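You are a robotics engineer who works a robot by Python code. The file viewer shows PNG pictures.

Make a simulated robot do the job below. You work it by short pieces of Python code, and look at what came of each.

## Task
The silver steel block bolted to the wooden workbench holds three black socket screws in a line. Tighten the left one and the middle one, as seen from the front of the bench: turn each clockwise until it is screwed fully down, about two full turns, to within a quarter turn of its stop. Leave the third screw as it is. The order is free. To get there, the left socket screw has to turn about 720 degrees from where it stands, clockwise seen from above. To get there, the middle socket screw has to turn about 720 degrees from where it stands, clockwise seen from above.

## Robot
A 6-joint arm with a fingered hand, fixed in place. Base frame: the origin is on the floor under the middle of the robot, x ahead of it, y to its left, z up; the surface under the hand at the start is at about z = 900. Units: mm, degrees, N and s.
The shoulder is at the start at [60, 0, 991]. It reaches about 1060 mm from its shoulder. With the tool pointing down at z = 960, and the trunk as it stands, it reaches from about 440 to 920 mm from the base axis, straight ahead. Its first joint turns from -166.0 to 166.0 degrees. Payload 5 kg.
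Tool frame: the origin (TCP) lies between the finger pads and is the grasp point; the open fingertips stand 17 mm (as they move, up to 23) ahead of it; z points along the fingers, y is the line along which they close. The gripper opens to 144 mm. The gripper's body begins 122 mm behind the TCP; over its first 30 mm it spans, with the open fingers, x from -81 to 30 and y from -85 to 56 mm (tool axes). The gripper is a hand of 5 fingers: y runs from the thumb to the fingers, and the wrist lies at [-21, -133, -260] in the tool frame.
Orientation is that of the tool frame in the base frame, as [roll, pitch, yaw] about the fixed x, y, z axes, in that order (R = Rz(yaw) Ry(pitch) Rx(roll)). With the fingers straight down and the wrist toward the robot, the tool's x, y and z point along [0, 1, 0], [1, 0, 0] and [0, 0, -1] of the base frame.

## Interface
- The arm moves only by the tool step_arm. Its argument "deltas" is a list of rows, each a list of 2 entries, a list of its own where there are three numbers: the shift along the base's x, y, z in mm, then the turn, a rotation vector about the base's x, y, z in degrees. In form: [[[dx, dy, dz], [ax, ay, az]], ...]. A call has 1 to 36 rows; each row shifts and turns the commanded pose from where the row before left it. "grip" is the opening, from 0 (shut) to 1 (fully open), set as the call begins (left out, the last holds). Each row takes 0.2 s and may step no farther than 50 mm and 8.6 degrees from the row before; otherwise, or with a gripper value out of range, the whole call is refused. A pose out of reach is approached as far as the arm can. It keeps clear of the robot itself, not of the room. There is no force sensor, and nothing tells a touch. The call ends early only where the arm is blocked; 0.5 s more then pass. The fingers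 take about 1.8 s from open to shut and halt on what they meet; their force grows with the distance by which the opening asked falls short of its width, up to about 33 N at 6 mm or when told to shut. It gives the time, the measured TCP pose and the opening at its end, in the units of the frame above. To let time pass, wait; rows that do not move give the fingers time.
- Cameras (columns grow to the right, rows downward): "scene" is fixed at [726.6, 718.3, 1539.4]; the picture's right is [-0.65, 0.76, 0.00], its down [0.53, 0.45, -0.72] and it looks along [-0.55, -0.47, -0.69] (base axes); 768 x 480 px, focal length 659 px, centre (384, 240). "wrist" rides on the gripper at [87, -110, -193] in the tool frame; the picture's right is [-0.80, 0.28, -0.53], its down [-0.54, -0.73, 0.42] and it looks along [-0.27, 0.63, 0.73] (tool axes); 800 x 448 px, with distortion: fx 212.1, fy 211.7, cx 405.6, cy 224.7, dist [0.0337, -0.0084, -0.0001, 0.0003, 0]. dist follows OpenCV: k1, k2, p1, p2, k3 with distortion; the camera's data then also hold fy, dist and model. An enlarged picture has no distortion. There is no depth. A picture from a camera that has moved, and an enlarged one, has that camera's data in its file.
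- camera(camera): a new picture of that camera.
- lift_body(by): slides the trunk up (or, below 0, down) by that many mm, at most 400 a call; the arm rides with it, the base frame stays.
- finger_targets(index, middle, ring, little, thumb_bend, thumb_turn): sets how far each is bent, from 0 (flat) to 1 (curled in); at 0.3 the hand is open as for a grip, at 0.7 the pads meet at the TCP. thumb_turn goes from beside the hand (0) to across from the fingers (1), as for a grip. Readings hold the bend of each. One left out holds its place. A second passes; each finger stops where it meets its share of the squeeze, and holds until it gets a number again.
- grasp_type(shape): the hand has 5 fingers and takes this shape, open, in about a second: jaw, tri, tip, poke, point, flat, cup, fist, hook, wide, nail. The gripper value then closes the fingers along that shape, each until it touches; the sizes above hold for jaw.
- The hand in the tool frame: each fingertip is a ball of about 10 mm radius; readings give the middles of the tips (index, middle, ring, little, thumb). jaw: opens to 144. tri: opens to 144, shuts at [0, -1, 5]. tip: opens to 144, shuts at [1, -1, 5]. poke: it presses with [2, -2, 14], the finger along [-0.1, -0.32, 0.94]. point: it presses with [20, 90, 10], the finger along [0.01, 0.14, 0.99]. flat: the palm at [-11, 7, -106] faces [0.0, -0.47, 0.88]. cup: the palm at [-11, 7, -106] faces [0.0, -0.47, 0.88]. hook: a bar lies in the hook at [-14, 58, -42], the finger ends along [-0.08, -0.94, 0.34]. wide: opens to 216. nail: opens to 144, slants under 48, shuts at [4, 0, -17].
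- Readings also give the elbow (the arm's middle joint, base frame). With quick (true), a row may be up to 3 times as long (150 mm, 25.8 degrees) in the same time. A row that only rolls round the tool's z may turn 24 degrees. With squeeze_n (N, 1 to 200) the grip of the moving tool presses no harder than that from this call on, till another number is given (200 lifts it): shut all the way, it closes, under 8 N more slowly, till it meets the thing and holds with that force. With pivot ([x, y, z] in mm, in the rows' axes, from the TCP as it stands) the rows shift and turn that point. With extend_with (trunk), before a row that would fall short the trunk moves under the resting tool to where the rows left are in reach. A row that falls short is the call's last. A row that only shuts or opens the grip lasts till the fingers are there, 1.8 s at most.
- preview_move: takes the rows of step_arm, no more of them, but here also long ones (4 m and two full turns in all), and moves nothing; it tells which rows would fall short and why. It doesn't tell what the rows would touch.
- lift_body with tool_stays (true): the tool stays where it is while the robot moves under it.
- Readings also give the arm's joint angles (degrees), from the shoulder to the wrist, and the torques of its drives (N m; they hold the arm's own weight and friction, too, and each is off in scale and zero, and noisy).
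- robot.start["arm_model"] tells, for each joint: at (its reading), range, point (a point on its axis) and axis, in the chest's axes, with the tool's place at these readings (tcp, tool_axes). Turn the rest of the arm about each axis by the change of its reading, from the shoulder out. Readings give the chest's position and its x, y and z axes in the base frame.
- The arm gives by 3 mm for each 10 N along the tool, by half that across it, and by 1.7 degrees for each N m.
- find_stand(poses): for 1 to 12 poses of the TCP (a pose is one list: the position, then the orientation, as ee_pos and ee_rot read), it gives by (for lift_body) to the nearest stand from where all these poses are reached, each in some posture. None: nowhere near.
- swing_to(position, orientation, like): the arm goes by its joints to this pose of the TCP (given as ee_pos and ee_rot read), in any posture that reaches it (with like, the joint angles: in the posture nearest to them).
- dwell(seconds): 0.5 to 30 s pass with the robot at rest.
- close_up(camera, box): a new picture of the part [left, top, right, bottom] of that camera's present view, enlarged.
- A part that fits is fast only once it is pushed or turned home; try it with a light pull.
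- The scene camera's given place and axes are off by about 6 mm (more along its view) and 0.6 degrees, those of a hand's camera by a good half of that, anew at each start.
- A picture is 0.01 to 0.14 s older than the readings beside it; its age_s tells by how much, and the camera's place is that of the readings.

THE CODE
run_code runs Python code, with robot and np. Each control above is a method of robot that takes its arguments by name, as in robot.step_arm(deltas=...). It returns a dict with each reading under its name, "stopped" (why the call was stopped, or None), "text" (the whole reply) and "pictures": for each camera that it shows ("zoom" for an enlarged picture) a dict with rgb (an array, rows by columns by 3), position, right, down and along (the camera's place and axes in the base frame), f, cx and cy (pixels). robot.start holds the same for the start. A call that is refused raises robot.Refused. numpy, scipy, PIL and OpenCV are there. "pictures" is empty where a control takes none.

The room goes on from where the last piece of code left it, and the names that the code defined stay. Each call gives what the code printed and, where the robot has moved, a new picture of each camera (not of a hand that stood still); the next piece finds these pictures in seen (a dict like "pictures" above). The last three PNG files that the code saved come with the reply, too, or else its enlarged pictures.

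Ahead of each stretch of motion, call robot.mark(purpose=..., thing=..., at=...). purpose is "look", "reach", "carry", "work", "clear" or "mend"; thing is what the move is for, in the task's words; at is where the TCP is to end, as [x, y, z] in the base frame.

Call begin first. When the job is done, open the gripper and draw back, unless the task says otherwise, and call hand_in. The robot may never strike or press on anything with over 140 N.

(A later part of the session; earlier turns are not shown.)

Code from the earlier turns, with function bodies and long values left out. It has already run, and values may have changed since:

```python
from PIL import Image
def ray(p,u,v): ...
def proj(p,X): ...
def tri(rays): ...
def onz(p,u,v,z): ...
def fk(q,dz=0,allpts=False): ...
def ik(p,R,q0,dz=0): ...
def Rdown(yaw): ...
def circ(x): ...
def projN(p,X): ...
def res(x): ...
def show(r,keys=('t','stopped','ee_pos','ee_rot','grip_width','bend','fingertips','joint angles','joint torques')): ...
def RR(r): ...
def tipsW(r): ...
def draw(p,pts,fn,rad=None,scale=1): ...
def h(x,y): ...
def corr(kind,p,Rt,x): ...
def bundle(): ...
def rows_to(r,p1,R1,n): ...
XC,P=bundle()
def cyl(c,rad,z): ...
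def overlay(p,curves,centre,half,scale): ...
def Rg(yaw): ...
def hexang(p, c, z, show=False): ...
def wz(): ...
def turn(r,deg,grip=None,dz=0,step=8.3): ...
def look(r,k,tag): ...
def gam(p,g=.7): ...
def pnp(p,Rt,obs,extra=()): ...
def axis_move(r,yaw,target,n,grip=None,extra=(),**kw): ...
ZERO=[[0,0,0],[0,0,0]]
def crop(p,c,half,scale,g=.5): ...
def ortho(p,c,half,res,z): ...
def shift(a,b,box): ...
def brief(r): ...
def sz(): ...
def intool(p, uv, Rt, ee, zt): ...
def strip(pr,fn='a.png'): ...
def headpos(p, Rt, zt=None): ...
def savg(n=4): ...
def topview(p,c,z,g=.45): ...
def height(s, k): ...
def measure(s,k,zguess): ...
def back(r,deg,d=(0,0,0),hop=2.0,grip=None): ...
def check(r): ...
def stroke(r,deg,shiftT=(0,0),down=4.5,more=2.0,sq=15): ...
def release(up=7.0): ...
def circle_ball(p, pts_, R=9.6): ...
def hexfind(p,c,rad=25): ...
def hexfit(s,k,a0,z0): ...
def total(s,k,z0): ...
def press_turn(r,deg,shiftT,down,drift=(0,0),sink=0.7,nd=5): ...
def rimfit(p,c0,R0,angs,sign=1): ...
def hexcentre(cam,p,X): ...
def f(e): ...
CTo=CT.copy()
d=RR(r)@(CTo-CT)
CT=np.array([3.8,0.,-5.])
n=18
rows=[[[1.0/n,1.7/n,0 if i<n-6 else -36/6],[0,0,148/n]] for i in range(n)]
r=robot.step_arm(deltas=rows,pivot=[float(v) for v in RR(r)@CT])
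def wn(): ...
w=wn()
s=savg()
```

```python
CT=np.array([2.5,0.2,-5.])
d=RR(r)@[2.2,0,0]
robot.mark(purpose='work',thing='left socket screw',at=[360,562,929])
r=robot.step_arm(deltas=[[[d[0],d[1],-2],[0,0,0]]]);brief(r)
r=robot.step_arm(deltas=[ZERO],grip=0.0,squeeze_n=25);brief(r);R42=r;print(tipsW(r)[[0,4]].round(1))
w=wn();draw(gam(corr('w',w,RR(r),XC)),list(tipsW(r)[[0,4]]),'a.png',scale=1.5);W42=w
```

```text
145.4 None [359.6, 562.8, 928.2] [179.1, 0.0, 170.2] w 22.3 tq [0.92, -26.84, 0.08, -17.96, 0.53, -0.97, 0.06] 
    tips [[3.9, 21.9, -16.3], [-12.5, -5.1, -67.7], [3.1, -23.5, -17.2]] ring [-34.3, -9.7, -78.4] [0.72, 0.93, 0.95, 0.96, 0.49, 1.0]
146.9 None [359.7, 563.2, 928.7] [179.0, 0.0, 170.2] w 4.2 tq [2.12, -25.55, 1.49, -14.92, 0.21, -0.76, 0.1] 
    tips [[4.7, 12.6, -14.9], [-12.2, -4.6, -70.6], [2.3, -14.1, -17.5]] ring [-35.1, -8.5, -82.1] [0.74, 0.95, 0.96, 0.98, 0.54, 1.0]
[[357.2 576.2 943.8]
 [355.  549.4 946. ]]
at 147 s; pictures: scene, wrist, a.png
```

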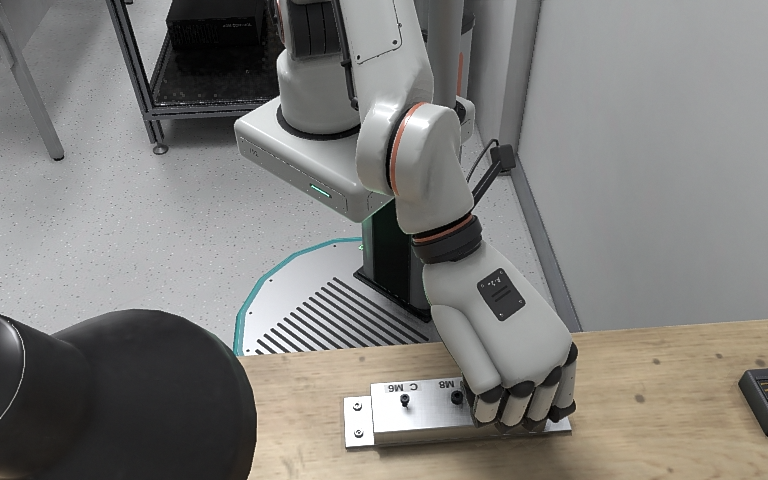

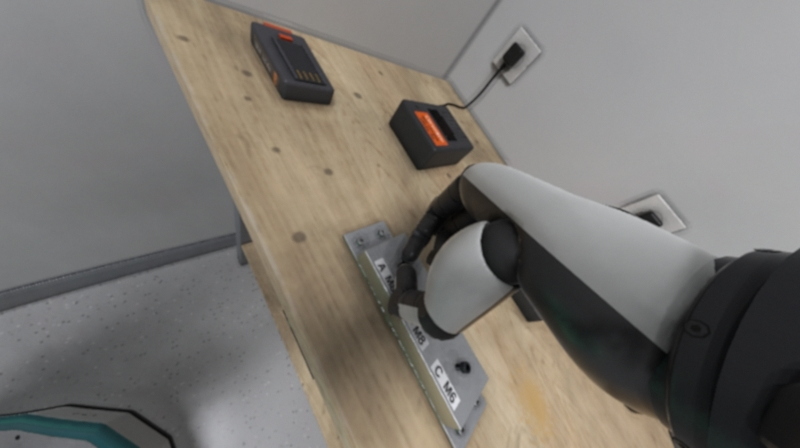

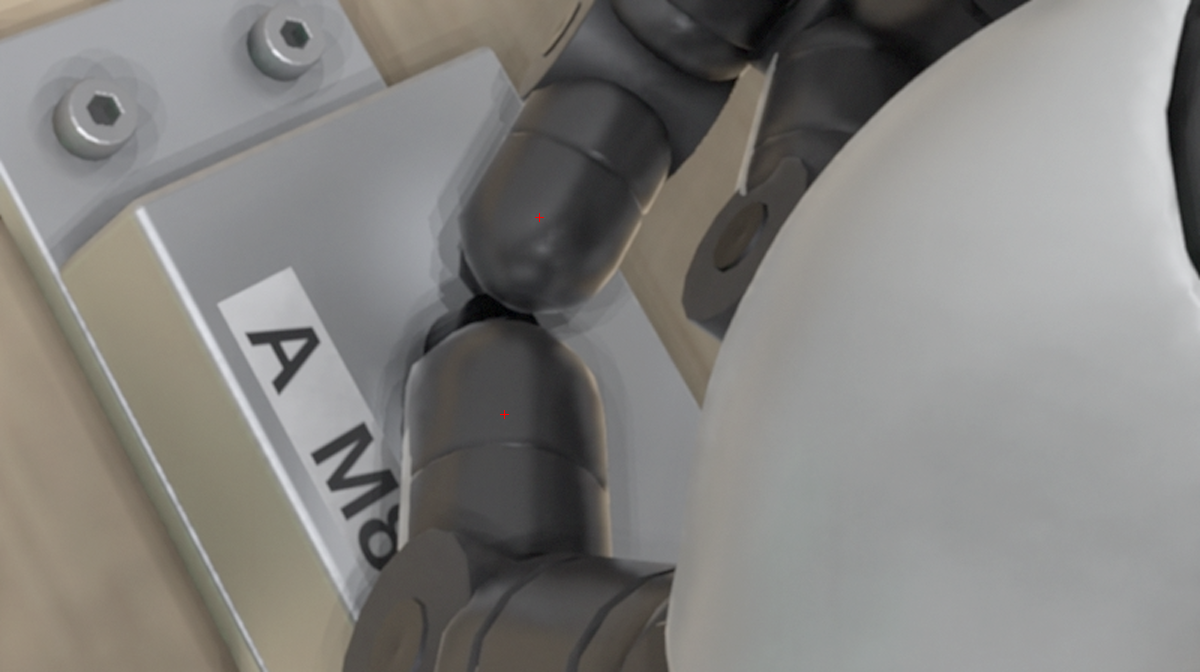

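```python
r=turn(r,-75,step=8.5,dz=-0.2);brief(r);R43=r;print(tipsW(r)[[0,4]].round(1))
w=wn();s=savg();draw(gam(corr('w',w,RR(r),XC),.5),list(tipsW(r)[[0,4]]),'a.png',scale=1.5);draw(gam(s),[],'b.png')
```

```text
149.5 None [359.2, 559.4, 930.3] [179.1, -0.1, 95.3] w 1.8 tq [-0.57, -25.69, 1.36, -17.08, -1.12, -1.48, 0.36] 
    tips [[5.1, 11.7, -15.0], [-12.5, -2.6, -83.0], [3.4, -13.7, -16.4]] ring [-35.8, -5.8, -92.0] [0.74, 1.0, 1.0, 1.0, 0.55, 1.0]
[[370.1 565.5 945.5]
 [345.  561.5 946.5]]
at 149 s; pictures: scene, wrist, a.png, b.png
```

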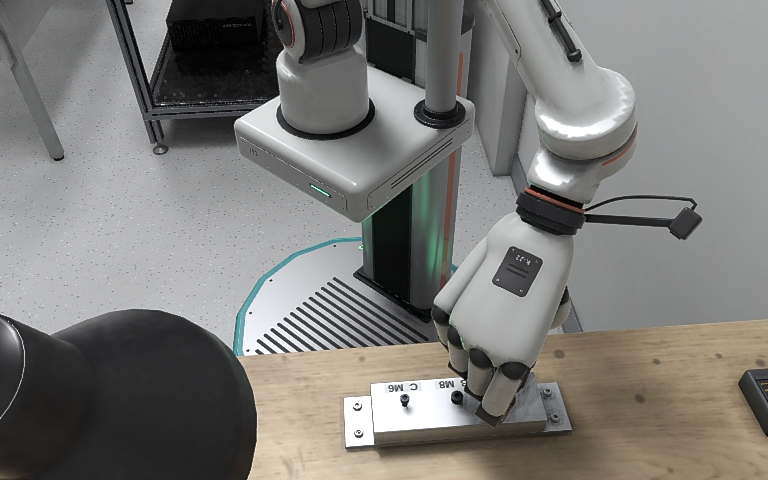

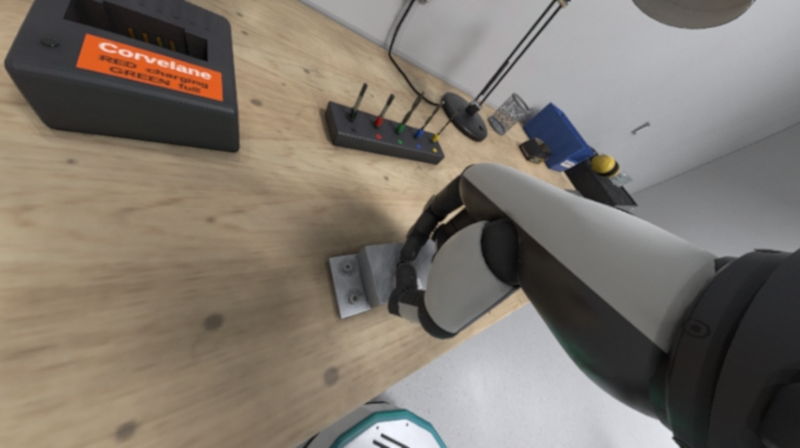

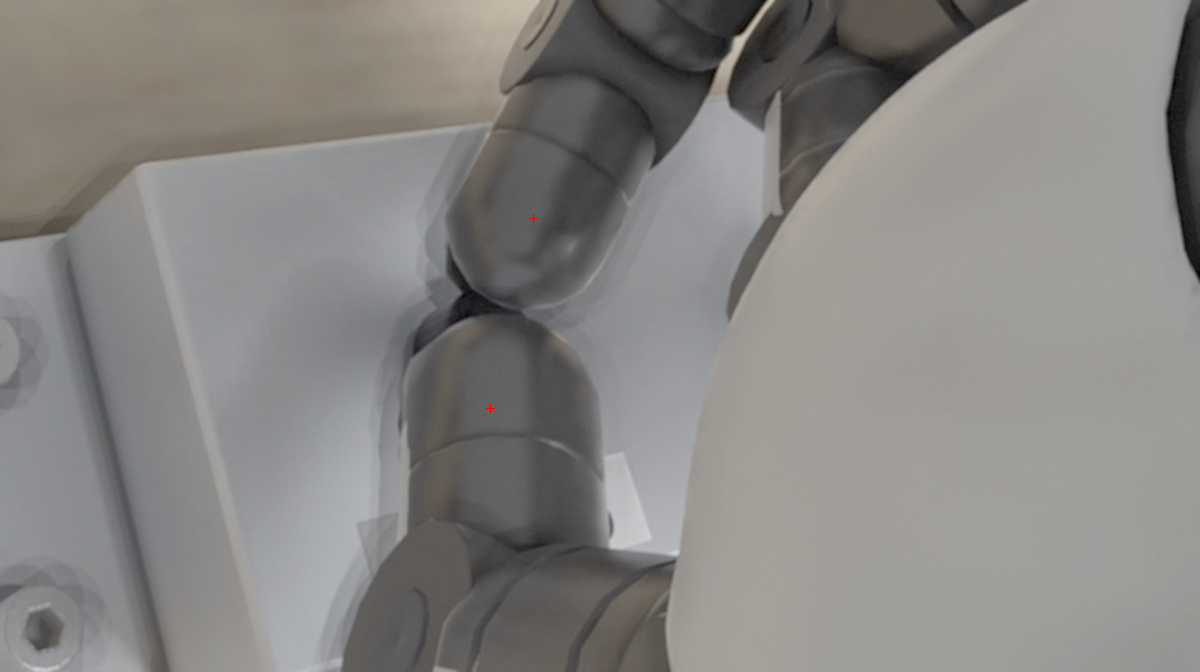

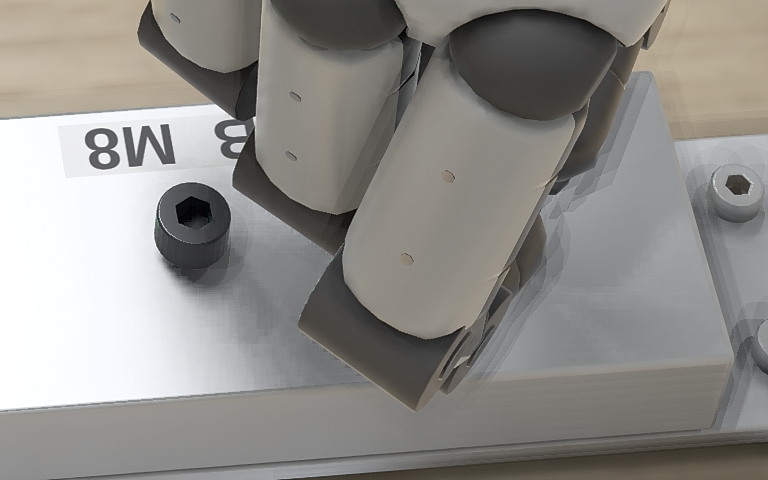

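```python
r=turn(r,-75,step=8.5,dz=-0.2);brief(r);R44=r;print(tipsW(r)[[0,4]].round(1));w0=wn();s0=savg()
r=robot.step_arm(deltas=[ZERO],grip=0.16);brief(r);R45=r;w=wn();s=savg();strip([(R44,w0,s0),(r,w,s)]);total(s,'A',2.3)
```

```text
151.6 None [356.0, 561.6, 929.2] [178.8, -0.5, 20.4] w 1.1 tq [-0.63, -32.28, 0.07, -14.44, -0.73, -0.71, 0.1] 
    tips [[6.9, 12.4, -15.0], [-12.5, -2.6, -83.0], [0.2, -13.1, -16.3]] ring [-36.1, -5.6, -93.3] [0.74, 1.0, 1.0, 1.0, 0.55, 1.0]
[[366.6 552.6 944.5]
 [351.4 574.2 945.2]]
153.2 None [354.2, 563.5, 928.3] [179.0, -0.1, 20.5] w 23.6 tq [1.71, -34.76, 1.62, -14.5, -1.3, -0.18, 0.01] 
    tips [[4.3, 21.9, -16.2], [-12.4, -5.3, -68.0], [2.4, -22.9, -18.0]] ring [-35.7, -10.1, -78.7] [0.72, 0.93, 0.95, 0.97, 0.49, 1.0]
A drop 2.483 mm = 715 deg; hex says 0.0 (mod 60) -> 720; side -0.01 px, r 3.00
at 153 s; pictures: scene, wrist, a.png
```

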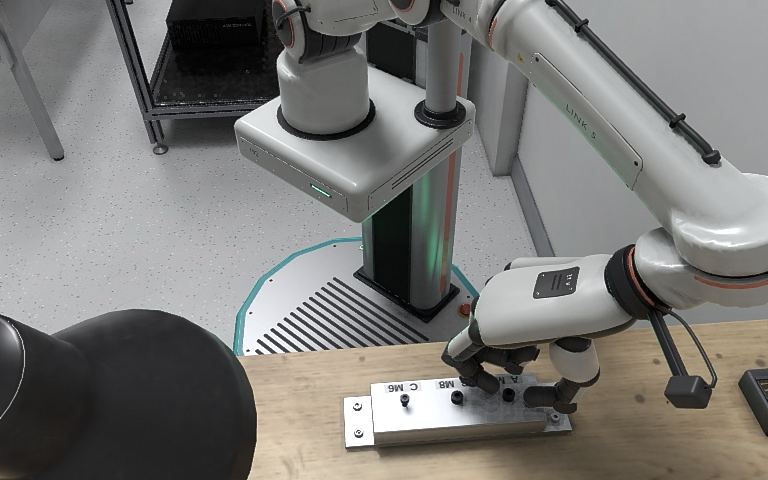

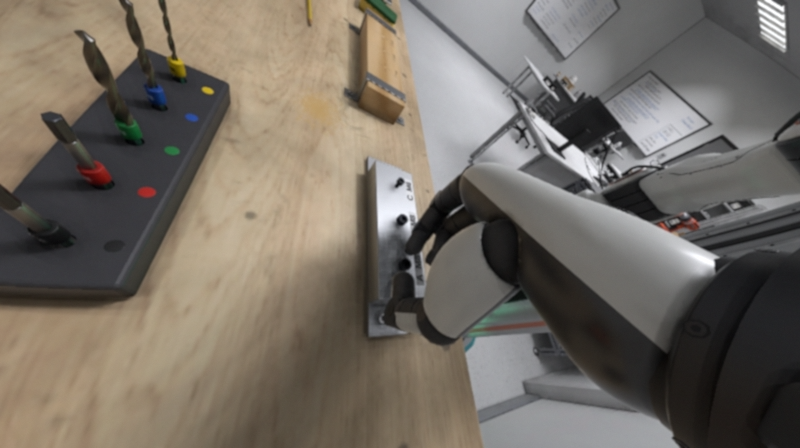

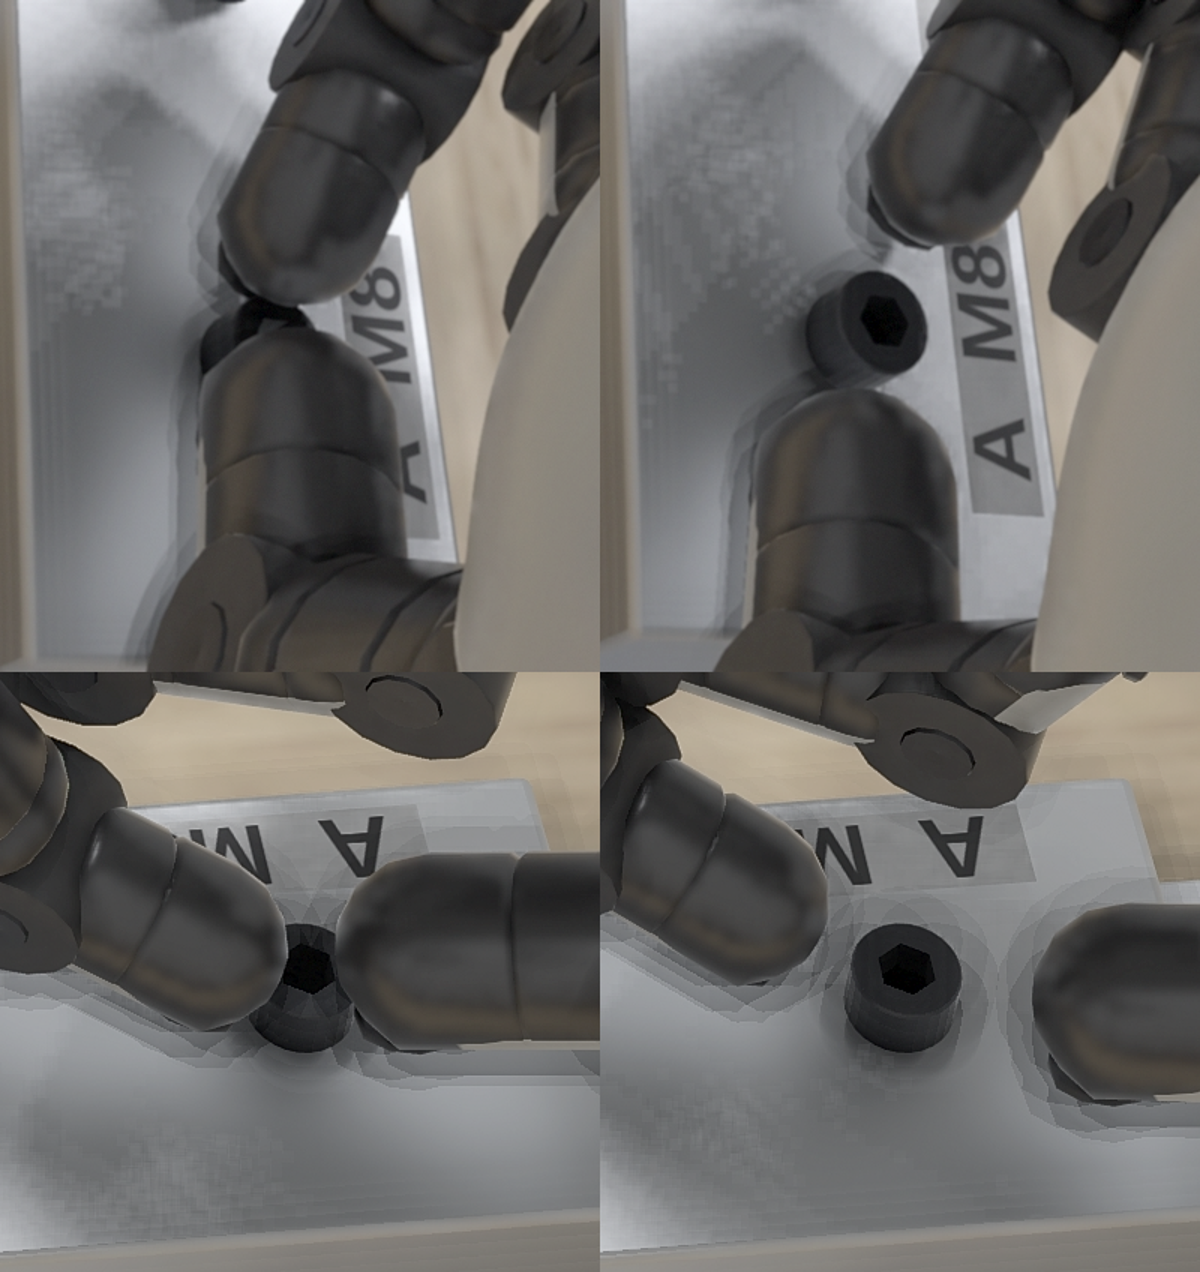

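```python
print('head in tool at the end',intool(w,(338.7,214.7),RR(r),None,-10).round(1))
q=np.array(r['joint angles'])
for y in (20,10,5,0,-5,-8,-10):
    Rr=Rg(y);q,ok=ik(np.r_[P['B'][:2],935]-Rr@CT,Rr,q,88);print(y,q.round(),ok)
dAB=(P['B']-P['A'])[:2]
robot.mark(purpose='reach',thing='middle socket screw',at=[399,524,931])
n=20;rows=[[[0,0,10],[0,0,0]]]
sm=lambda t:(lambda u:u*u*(3-2*u))(np.clip(t,0,1))
for i in range(n):
    f=sm((i+1-1)/12)-sm((i-1)/12)
    dz=10 if i==0 else (-17.3/4 if i>=n-4 else 0)
    rows.append([[dAB[0]*f,dAB[1]*f,dz],[0,0,171.5/n]])
print(np.sum([x[0] for x in rows],0),robot.preview_move(deltas=rows)['text'][:60])
r=robot.step_arm(deltas=rows,pivot=[float(v) for v in RR(r)@CT]);brief(r);R46=r;print(tipsW(r)[[0,4]].round(1))
w=wn();s=savg()
draw(gam(corr('w',w,RR(r),XC)),list(tipsW(r)[[0,4]])+[P['B']],'a.png',scale=1.5)
def headN(w,r,ztop):
    u=hexfind(w,(325,220),30);b=intool(w,u,RR(r),None,r['ee_pos'][2]-ztop);print('head px',u,'in tool',b.round(1));return b
b=headN(w,r,941.3)
```

```text
head in tool at the end [  2.5   2.9 -10. ]
20 [-67.  49.   0.  59. -69. 125.  95.] True
10 [-66.  54.   0.  51. -72. 136.  95.] True
5 [-65.  56.   0.  48. -74. 142.  94.] True
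0 [-65.  58.   0.  44. -76. 148.  93.] True
-5 [-64.  60.   0.  40. -80. 154.  91.] True
-8 [-63.  61.   0.  38. -82. 159.  90.] True
-10 [-63.  62.   0.  36. -85. 163.  88.] True
[ 38.84173361 -38.61042395   2.7       ] every row is in reach
fingertips at the last pose, as now be
158.2 None [398.3, 524.0, 931.9] [179.1, -0.1, -167.9] w 23.5 tq [1.31, -27.13, 0.08, -17.09, 0.98, 0.38, 0.08] 
    tips [[4.3, 21.9, -16.2], [-12.1, -4.2, -67.1], [2.0, -23.2, -17.2]] ring [-35.7, -10.1, -78.7] [0.72, 0.93, 0.95, 0.96, 0.49, 1.0]
[[389.6 544.3 948.4]
 [401.3 500.6 948.7]]
head px (np.int64(330), np.int64(229)) in tool [ 2.8 -0.4 -9.4]
at 158 s; pictures: scene, wrist, a.png
```

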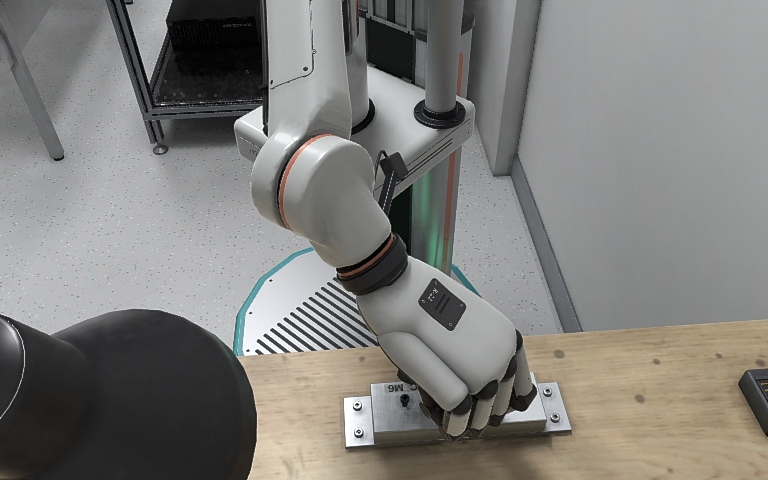

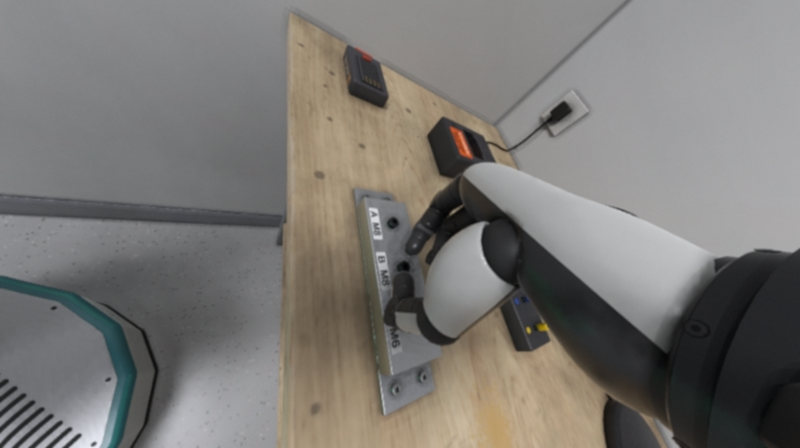

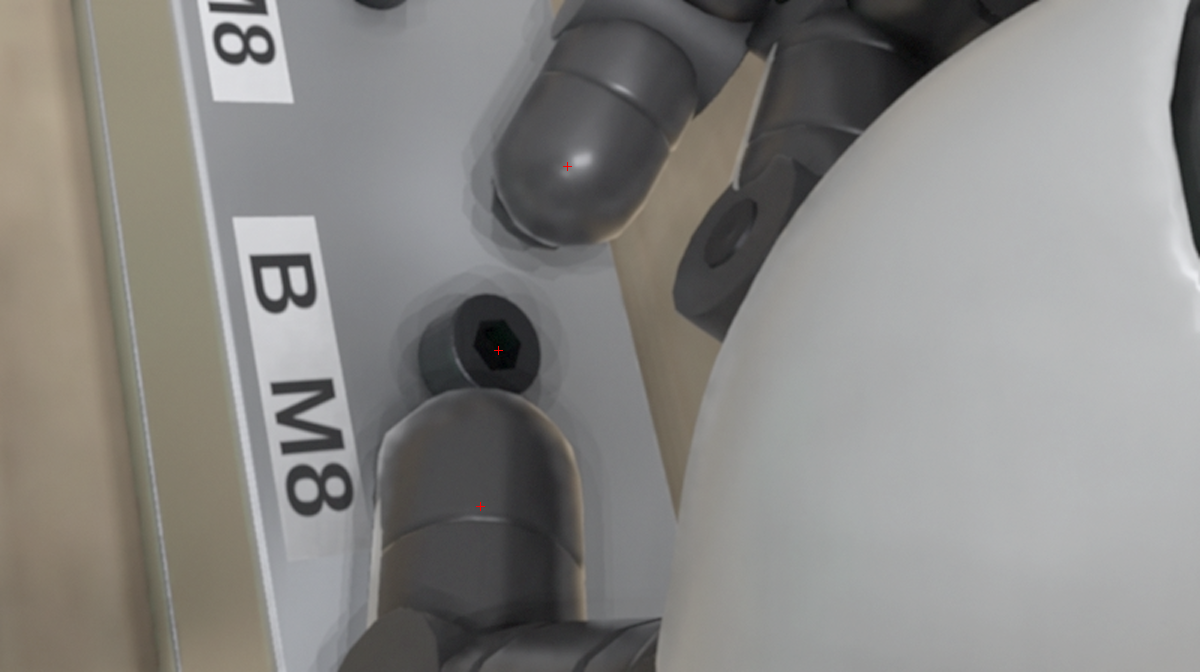

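```python
CT=np.array([2.7,0.0,-5.])
DR=np.array([0.6,-1.7])
def nstroke(r,deg,shiftT=None):
    if shiftT is not None:
        d=RR(r)@[shiftT[0],shiftT[1],0];first=[[[d[0],d[1],0],[0,0,0]]]+[ZERO]*6
    else: first=[ZERO]
    r=robot.step_arm(deltas=first,grip=0.0,squeeze_n=25);brief(r)
    n=int(np.ceil(abs(deg)/8.55));k=abs(deg)/196
    r=robot.step_arm(deltas=[[[DR[0]*k/n,DR[1]*k/n,deg/360*1.25/n],[0,0,deg/n]]]*n,pivot=[float(v) for v in RR(r)@CT]);brief(r)
    return r
def nopen(): 
    r=robot.step_arm(deltas=[ZERO],grip=0.14);brief(r);return r
robot.mark(purpose='work',thing='middle socket screw',at=[394,523,931])
r=nstroke(r,-196);pr=[(r,wn(),sz())]
r=nopen();w=wn();s=savg();pr.append((r,w,s));tB=total(s,'B',.6);b=headN(w,r,941.3-tB/288)
def stripB(pr):
    Image.fromarray(np.vstack([np.hstack([gam(p[1])['rgb'][:,150:550] for p in pr]),np.hstack([gam(p[2])['rgb'][:400,:400] for p in pr])])).resize((int(500*len(pr)),1060)).save('a.png')
stripB(pr)
```

```text
159.9 None [397.9, 524.2, 932.1] [179.1, -0.2, -168.0] w 2.2 tq [1.98, -27.31, 1.06, -16.4, 0.73, 0.31, 0.13] 
    tips [[4.0, 12.0, -15.2], [-12.8, -5.1, -75.0], [2.7, -13.8, -16.8]] ring [-36.4, -10.1, -85.4] [0.74, 0.97, 0.98, 0.99, 0.54, 1.0]
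165.3 None [392.0, 522.8, 932.1] [179.2, 0.2, -4.5] w 0.9 tq [1.91, -35.07, 0.86, -16.05, -0.98, -0.79, 0.08] 
    tips [[3.6, 11.8, -15.0], [-12.3, -3.0, -82.3], [4.4, -13.6, -17.9]] ring [-36.3, -7.5, -93.8] [0.74, 1.0, 1.0, 1.0, 0.55, 1.0]
166.7 None [393.3, 521.7, 931.5] [179.3, 0.2, -4.2] w 21.2 tq [1.36, -35.3, 0.95, -14.22, -0.92, -0.09, 0.08] 
    tips [[4.7, 21.2, -14.5], [-12.3, -5.7, -68.2], [2.9, -22.4, -18.0]] ring [-34.8, -9.9, -79.4] [0.72, 0.93, 0.95, 0.96, 0.49, 1.0]
B drop 0.635 mm = 183 deg; hex says 12.6 (mod 60) -> 193; side 0.13 px, r 2.99
head px (np.int64(328), np.int64(232)) in tool [ 2.7 -0.6 -9.1]
at 167 s; pictures: scene, wrist, a.png
```

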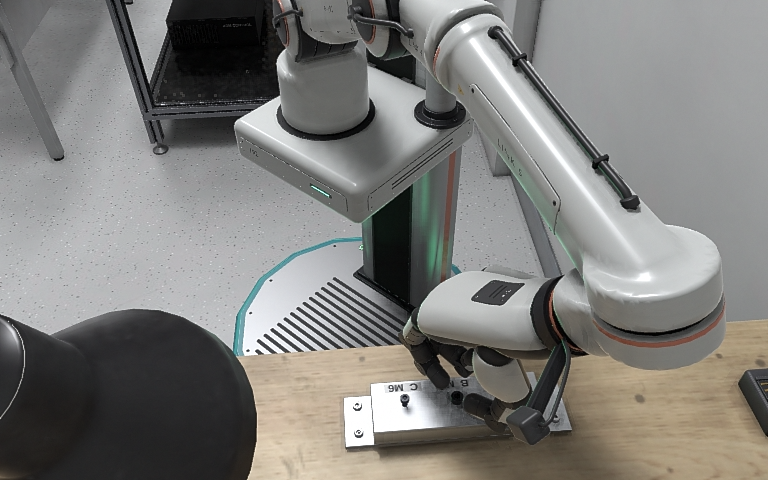

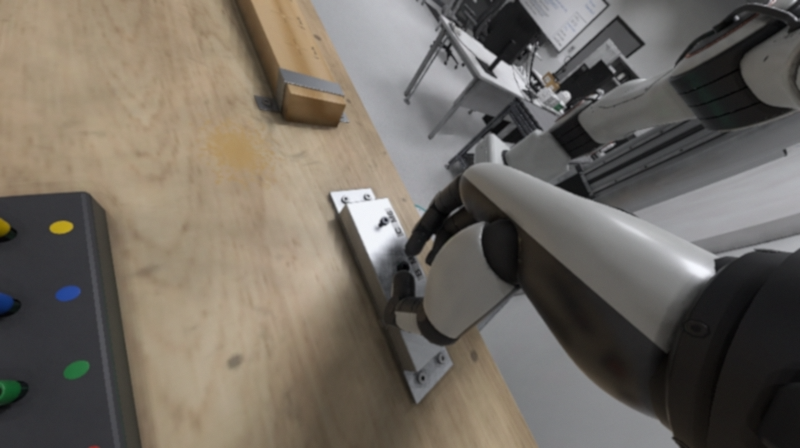

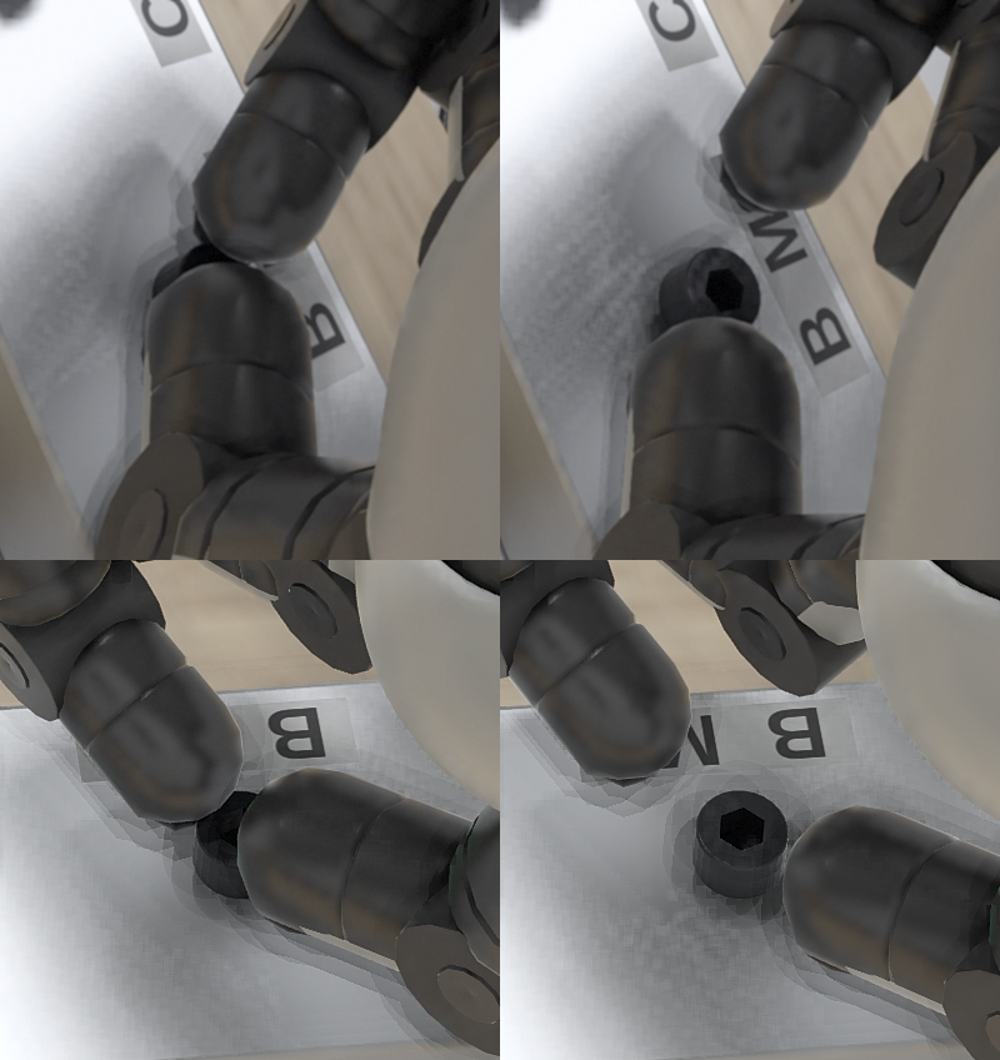

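```python
def nback(r,deg):
    n=int(np.ceil(abs(deg)/8.55));k=abs(deg)/196
    rows=[[[-DR[0]*k/n,-DR[1]*k/n,(2.5 if i<2 else (-2.5 if i>=n-2 else 0))],[0,0,deg/n]] for i in range(n)]
    r=robot.step_arm(deltas=rows,pivot=[float(v) for v in RR(r)@CT]);brief(r);return r
def cycle(r,deg,tB):
    robot.mark(purpose='reach',thing='middle socket screw',at=[399,522,931])
    r=nback(r,deg);w=wn();b=headN(w,r,941.3-tB/288);e=b[:2]-CT[:2]
    assert np.linalg.norm(e)<4,e
    robot.mark(purpose='work',thing='middle socket screw',at=[394,523,930])
    r=nstroke(r,-deg,shiftT=e if np.linalg.norm(e)>1.8 else None);pr=[(r,wn(),sz())]
    r=nopen();w=wn();s=savg();pr.append((r,w,s));t=total(s,'B',min(720,tB+deg)/288);headN(w,r,941.3-t/288);stripB(pr)
    return r,t
r,tB=cycle(r,183,tB)
```

```text
171.8 None [399.5, 524.8, 929.7] [179.1, 0.1, 179.3] w 21.0 tq [1.22, -26.73, 0.65, -16.25, 0.93, -0.48, 0.1] 
    tips [[4.7, 21.2, -14.5], [-12.3, -6.0, -67.0], [3.2, -21.0, -18.2]] ring [-35.5, -10.1, -77.5] [0.72, 0.93, 0.95, 0.96, 0.5, 1.0]
head px (np.int64(327), np.int64(231)) in tool [  4.1  -1.7 -10.9]
173.7 None [397.0, 522.1, 931.3] [179.1, -0.3, 179.1] w 2.9 tq [2.1, -25.92, 0.39, -17.36, 0.61, -1.43, -0.21] 
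    tips [[10.2, 11.7, -14.2], [-12.0, -5.2, -76.6], [2.6, -11.5, -17.8]] ring [-35.0, -9.7, -87.1] [0.74, 0.97, 0.99, 1.0, 0.55, 1.0]
178.9 None [390.7, 522.1, 932.0] [179.1, -0.2, -4.2] w 2.0 tq [2.03, -34.41, 0.95, -11.97, -0.87, 0.78, 0.17] 
    tips [[5.9, 11.8, -15.4], [-11.7, -3.0, -83.4], [6.0, -13.9, -16.9]] ring [-35.5, -6.0, -93.5] [0.74, 1.0, 1.0, 1.0, 0.55, 1.0]
180.6 None [391.6, 520.0, 931.0] [179.1, -0.1, -4.1] w 19.8 tq [1.97, -35.14, 0.93, -14.69, -0.82, -0.13, -0.02] 
    tips [[3.7, 20.5, -14.7], [-13.0, -5.8, -66.6], [2.7, -22.3, -17.5]] ring [-34.9, -10.8, -79.7] [0.72, 0.93, 0.96, 0.96, 0.5, 1.0]
B drop 1.259 mm = 363 deg; hex says 11.3 (mod 60) -> 371; side 0.17 px, r 2.99
head px (np.int64(314), np.int64(238)) in tool [ 5.6 -3.8 -9. ]
at 181 s; pictures: scene, wrist, a.png
```

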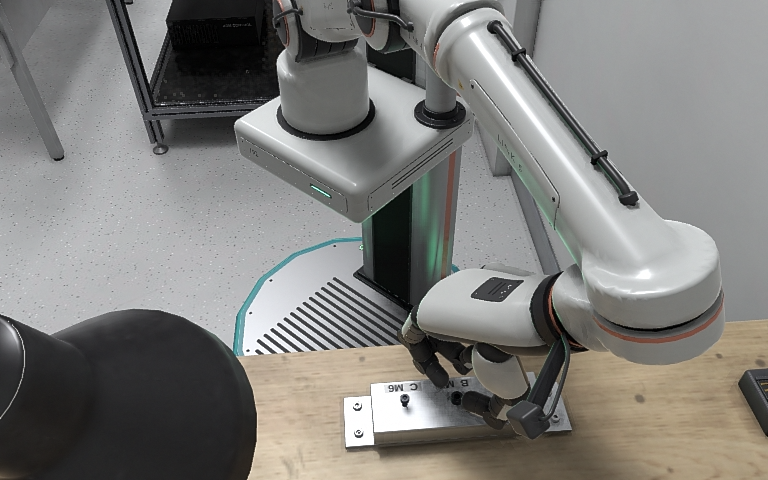

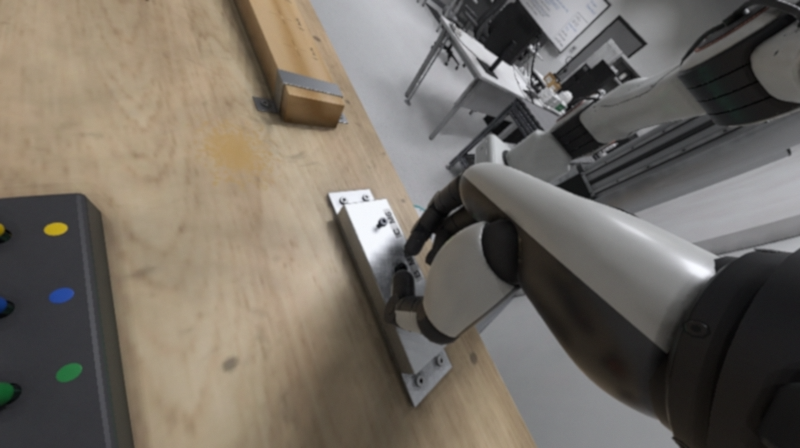

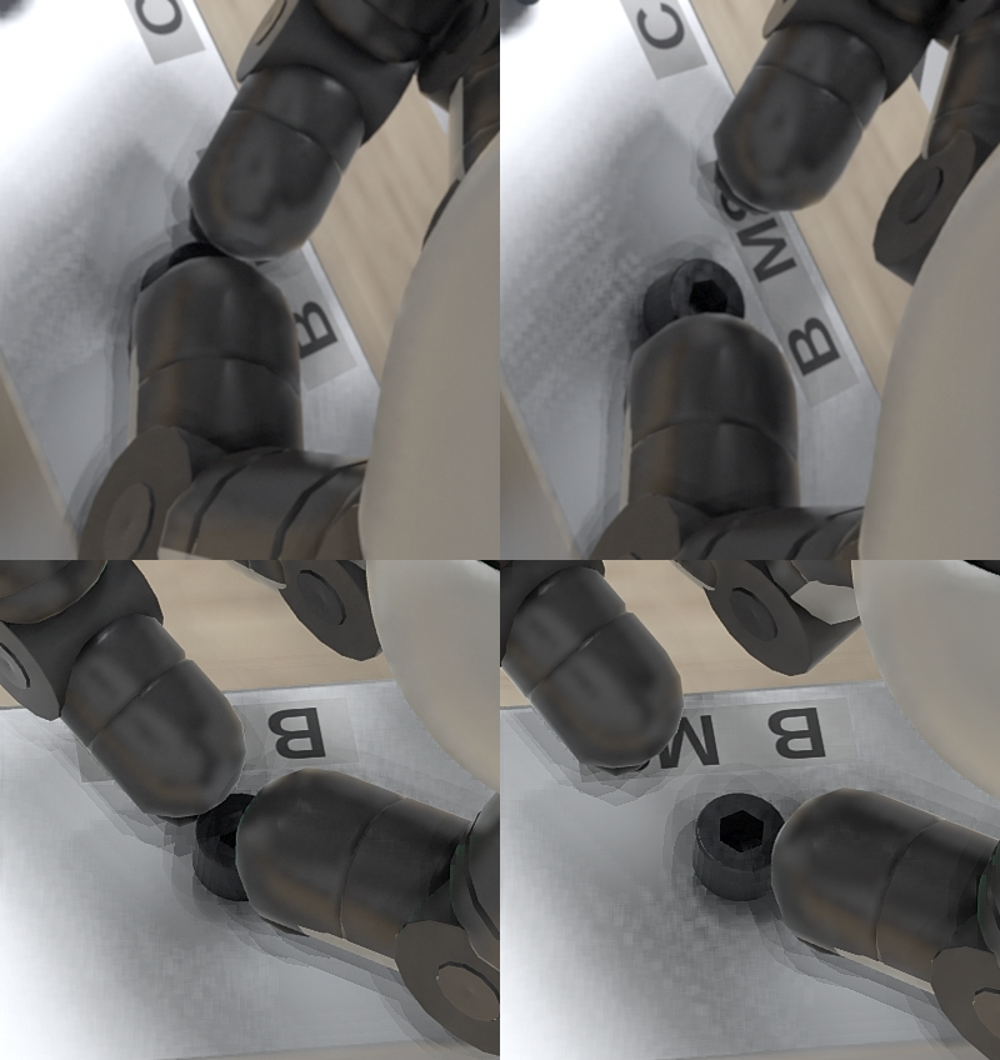

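```python
def headN(w,r,ztop=None):
    u=hexfind(w,(325,225),25);b=intool(w,u,RR(r),None,-9.2);print('head px',u,'in tool',b.round(1));return b
def nback(r,deg,ex=(0,0)):
    n=int(np.ceil(abs(deg)/8.55));k=abs(deg)/196
    f=lambda i:(0.5 if i<2 else 0)
    rows=[[[-DR[0]*k/n+ex[0]*f(i),-DR[1]*k/n+ex[1]*f(i),(2.5 if i<2 else (-2.5 if i>=n-2 else 0))],[0,0,deg/n]] for i in range(n)]
    r=robot.step_arm(deltas=rows,pivot=[float(v) for v in RR(r)@CT]);brief(r);return r
def cycle(r,deg,tB,ex=(0,0)):
    robot.mark(purpose='reach',thing='middle socket screw',at=[399,522,930])
    r=nback(r,deg,ex);w=wn();b=headN(w,r);e=b[:2]-CT[:2]
    assert np.linalg.norm(e)<4,e
    robot.mark(purpose='work',thing='middle socket screw',at=[394,523,929])
    r=nstroke(r,-deg,shiftT=e*.7 if np.linalg.norm(e)>2.2 else None);pr=[(r,wn(),sz())]
    r=nopen();w=wn();s=savg();pr.append((r,w,s));t=total(s,'B',min(720,tB+deg)/288);headN(w,r);stripB(pr)
    return r,t
r,tB=cycle(r,186,tB,ex=(1.5,1.9))
```

```text
185.9 None [399.7, 522.6, 932.0] [179.3, -0.1, -178.2] w 21.2 tq [1.32, -26.13, 0.64, -17.15, 0.86, -0.05, 0.07] 
    tips [[4.3, 21.8, -15.8], [-11.9, -5.4, -67.1], [2.7, -22.3, -17.5]] ring [-35.2, -9.3, -79.5] [0.72, 0.93, 0.95, 0.96, 0.5, 1.0]
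head px (np.int64(326), np.int64(230)) in tool [ 3.1 -0.1 -9.2]
187.6 None [399.3, 524.9, 930.9] [179.3, -0.1, -178.2] w 2.0 tq [1.08, -26.95, 0.79, -15.7, 0.61, 0.17, 0.11] 
    tips [[5.1, 12.1, -15.1], [-13.0, -6.2, -74.8], [3.8, -13.8, -17.2]] ring [-34.9, -9.4, -86.0] [0.74, 0.97, 0.99, 1.0, 0.54, 1.0]
192.8 None [392.0, 524.1, 931.4] [179.0, 0.0, -4.4] w 0.3 tq [2.14, -34.42, 0.37, -15.73, -0.92, -0.73, 0.32] 
    tips [[4.1, 11.9, -14.3], [-12.4, -2.9, -83.8], [2.9, -13.0, -16.6]] ring [-35.7, -5.8, -92.8] [0.74, 1.0, 1.0, 1.0, 0.55, 1.0]
194.5 None [394.0, 522.4, 931.8] [179.1, 0.0, -4.1] w 20.9 tq [1.32, -34.57, 1.05, -14.2, -0.95, -0.12, 0.08] 
    tips [[3.9, 21.1, -15.5], [-11.7, -4.9, -68.2], [1.7, -22.1, -17.0]] ring [-34.8, -8.5, -80.5] [0.72, 0.93, 0.96, 0.97, 0.5, 1.0]
B drop 1.890 mm = 544 deg; hex says 13.5 (mod 60) -> 553; side 0.09 px, r 3.00
head px (np.int64(331), np.int64(230)) in tool [ 2.5 -0.7 -9.2]
at 194 s; pictures: scene, wrist, a.png
```

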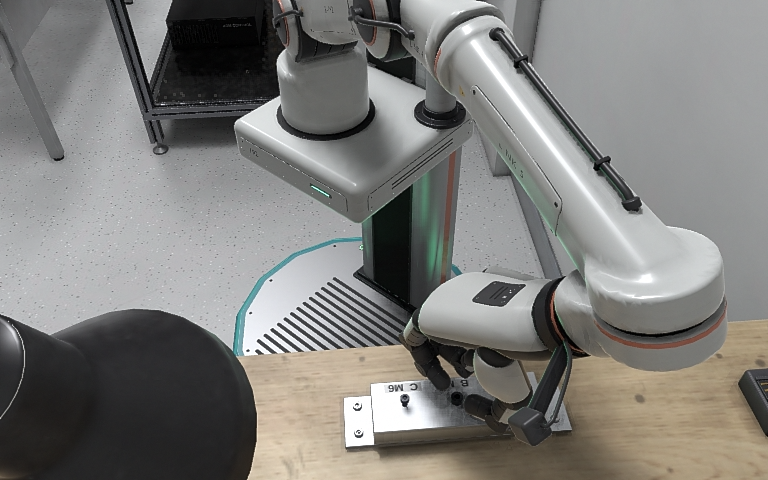

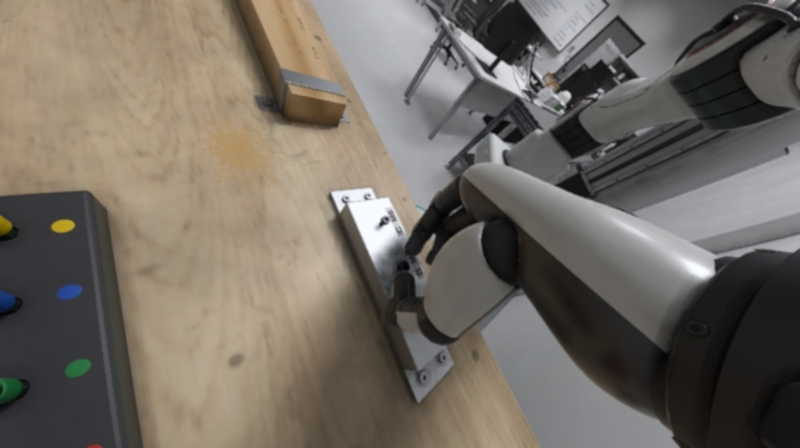

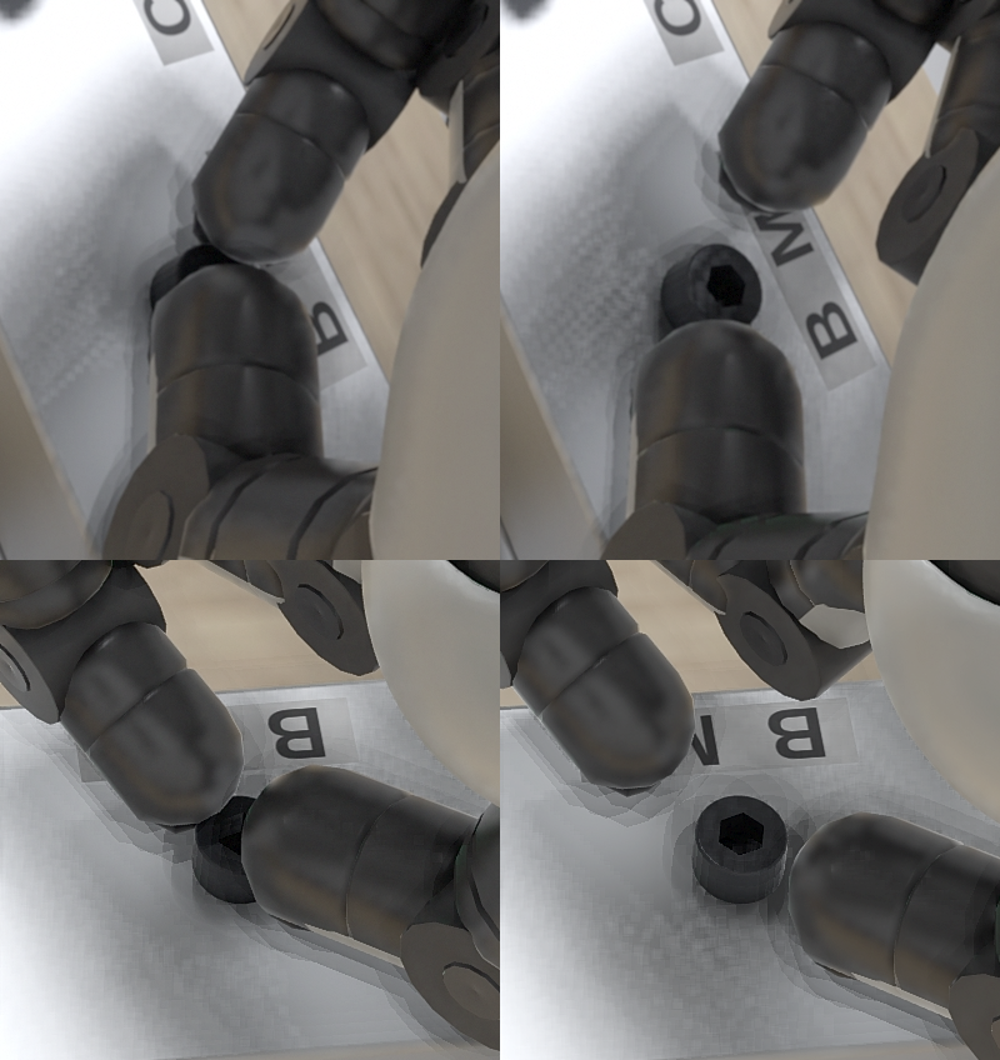

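```python
r,tB=cycle(r,186,tB)
```

```text
199.8 None [400.0, 525.0, 931.6] [179.3, 0.2, -178.1] w 20.9 tq [2.09, -26.57, 1.04, -17.26, 0.82, -0.02, 0.03] 
    tips [[3.9, 21.1, -15.5], [-12.4, -4.3, -67.1], [1.7, -22.1, -17.0]] ring [-35.3, -9.9, -79.4] [0.72, 0.93, 0.95, 0.96, 0.5, 1.0]
head px (np.int64(323), np.int64(236)) in tool [ 4.1 -2.8 -9.2]
201.6 None [398.1, 523.4, 931.1] [179.3, -0.1, -178.2] w 2.2 tq [0.99, -26.92, 0.78, -15.75, 0.56, 0.13, 0.01] 
    tips [[4.1, 11.7, -15.6], [-11.8, -6.5, -75.5], [2.5, -13.8, -16.7]] ring [-34.9, -9.9, -86.3] [0.74, 0.97, 0.99, 1.0, 0.55, 1.0]
206.8 None [391.0, 521.4, 931.3] [179.4, 0.1, -4.1] w 0.4 tq [1.63, -32.53, 0.43, -12.47, -0.67, 0.84, 0.0] 
    tips [[4.5, 11.2, -14.6], [-12.2, -2.7, -84.7], [2.4, -15.3, -17.4]] ring [-34.8, -6.6, -92.6] [0.74, 1.0, 1.0, 1.0, 0.54, 1.0]
208.3 None [390.5, 520.7, 930.7] [179.3, 0.0, -4.1] w 20.7 tq [0.98, -35.54, 1.1, -14.42, -0.74, 0.04, 0.15] 
    tips [[4.0, 20.6, -16.2], [-11.7, -6.9, -68.4], [3.6, -20.5, -18.0]] ring [-34.7, -8.1, -81.3] [0.72, 0.94, 0.96, 0.97, 0.49, 1.0]
B drop 2.477 mm = 713 deg; hex says 0.2 (mod 60) -> 720; side 0.06 px, r 3.00
head px (np.int64(316), np.int64(240)) in tool [ 4.2 -3.7 -9.2]
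at 208 s; pictures: scene, wrist, a.png
```

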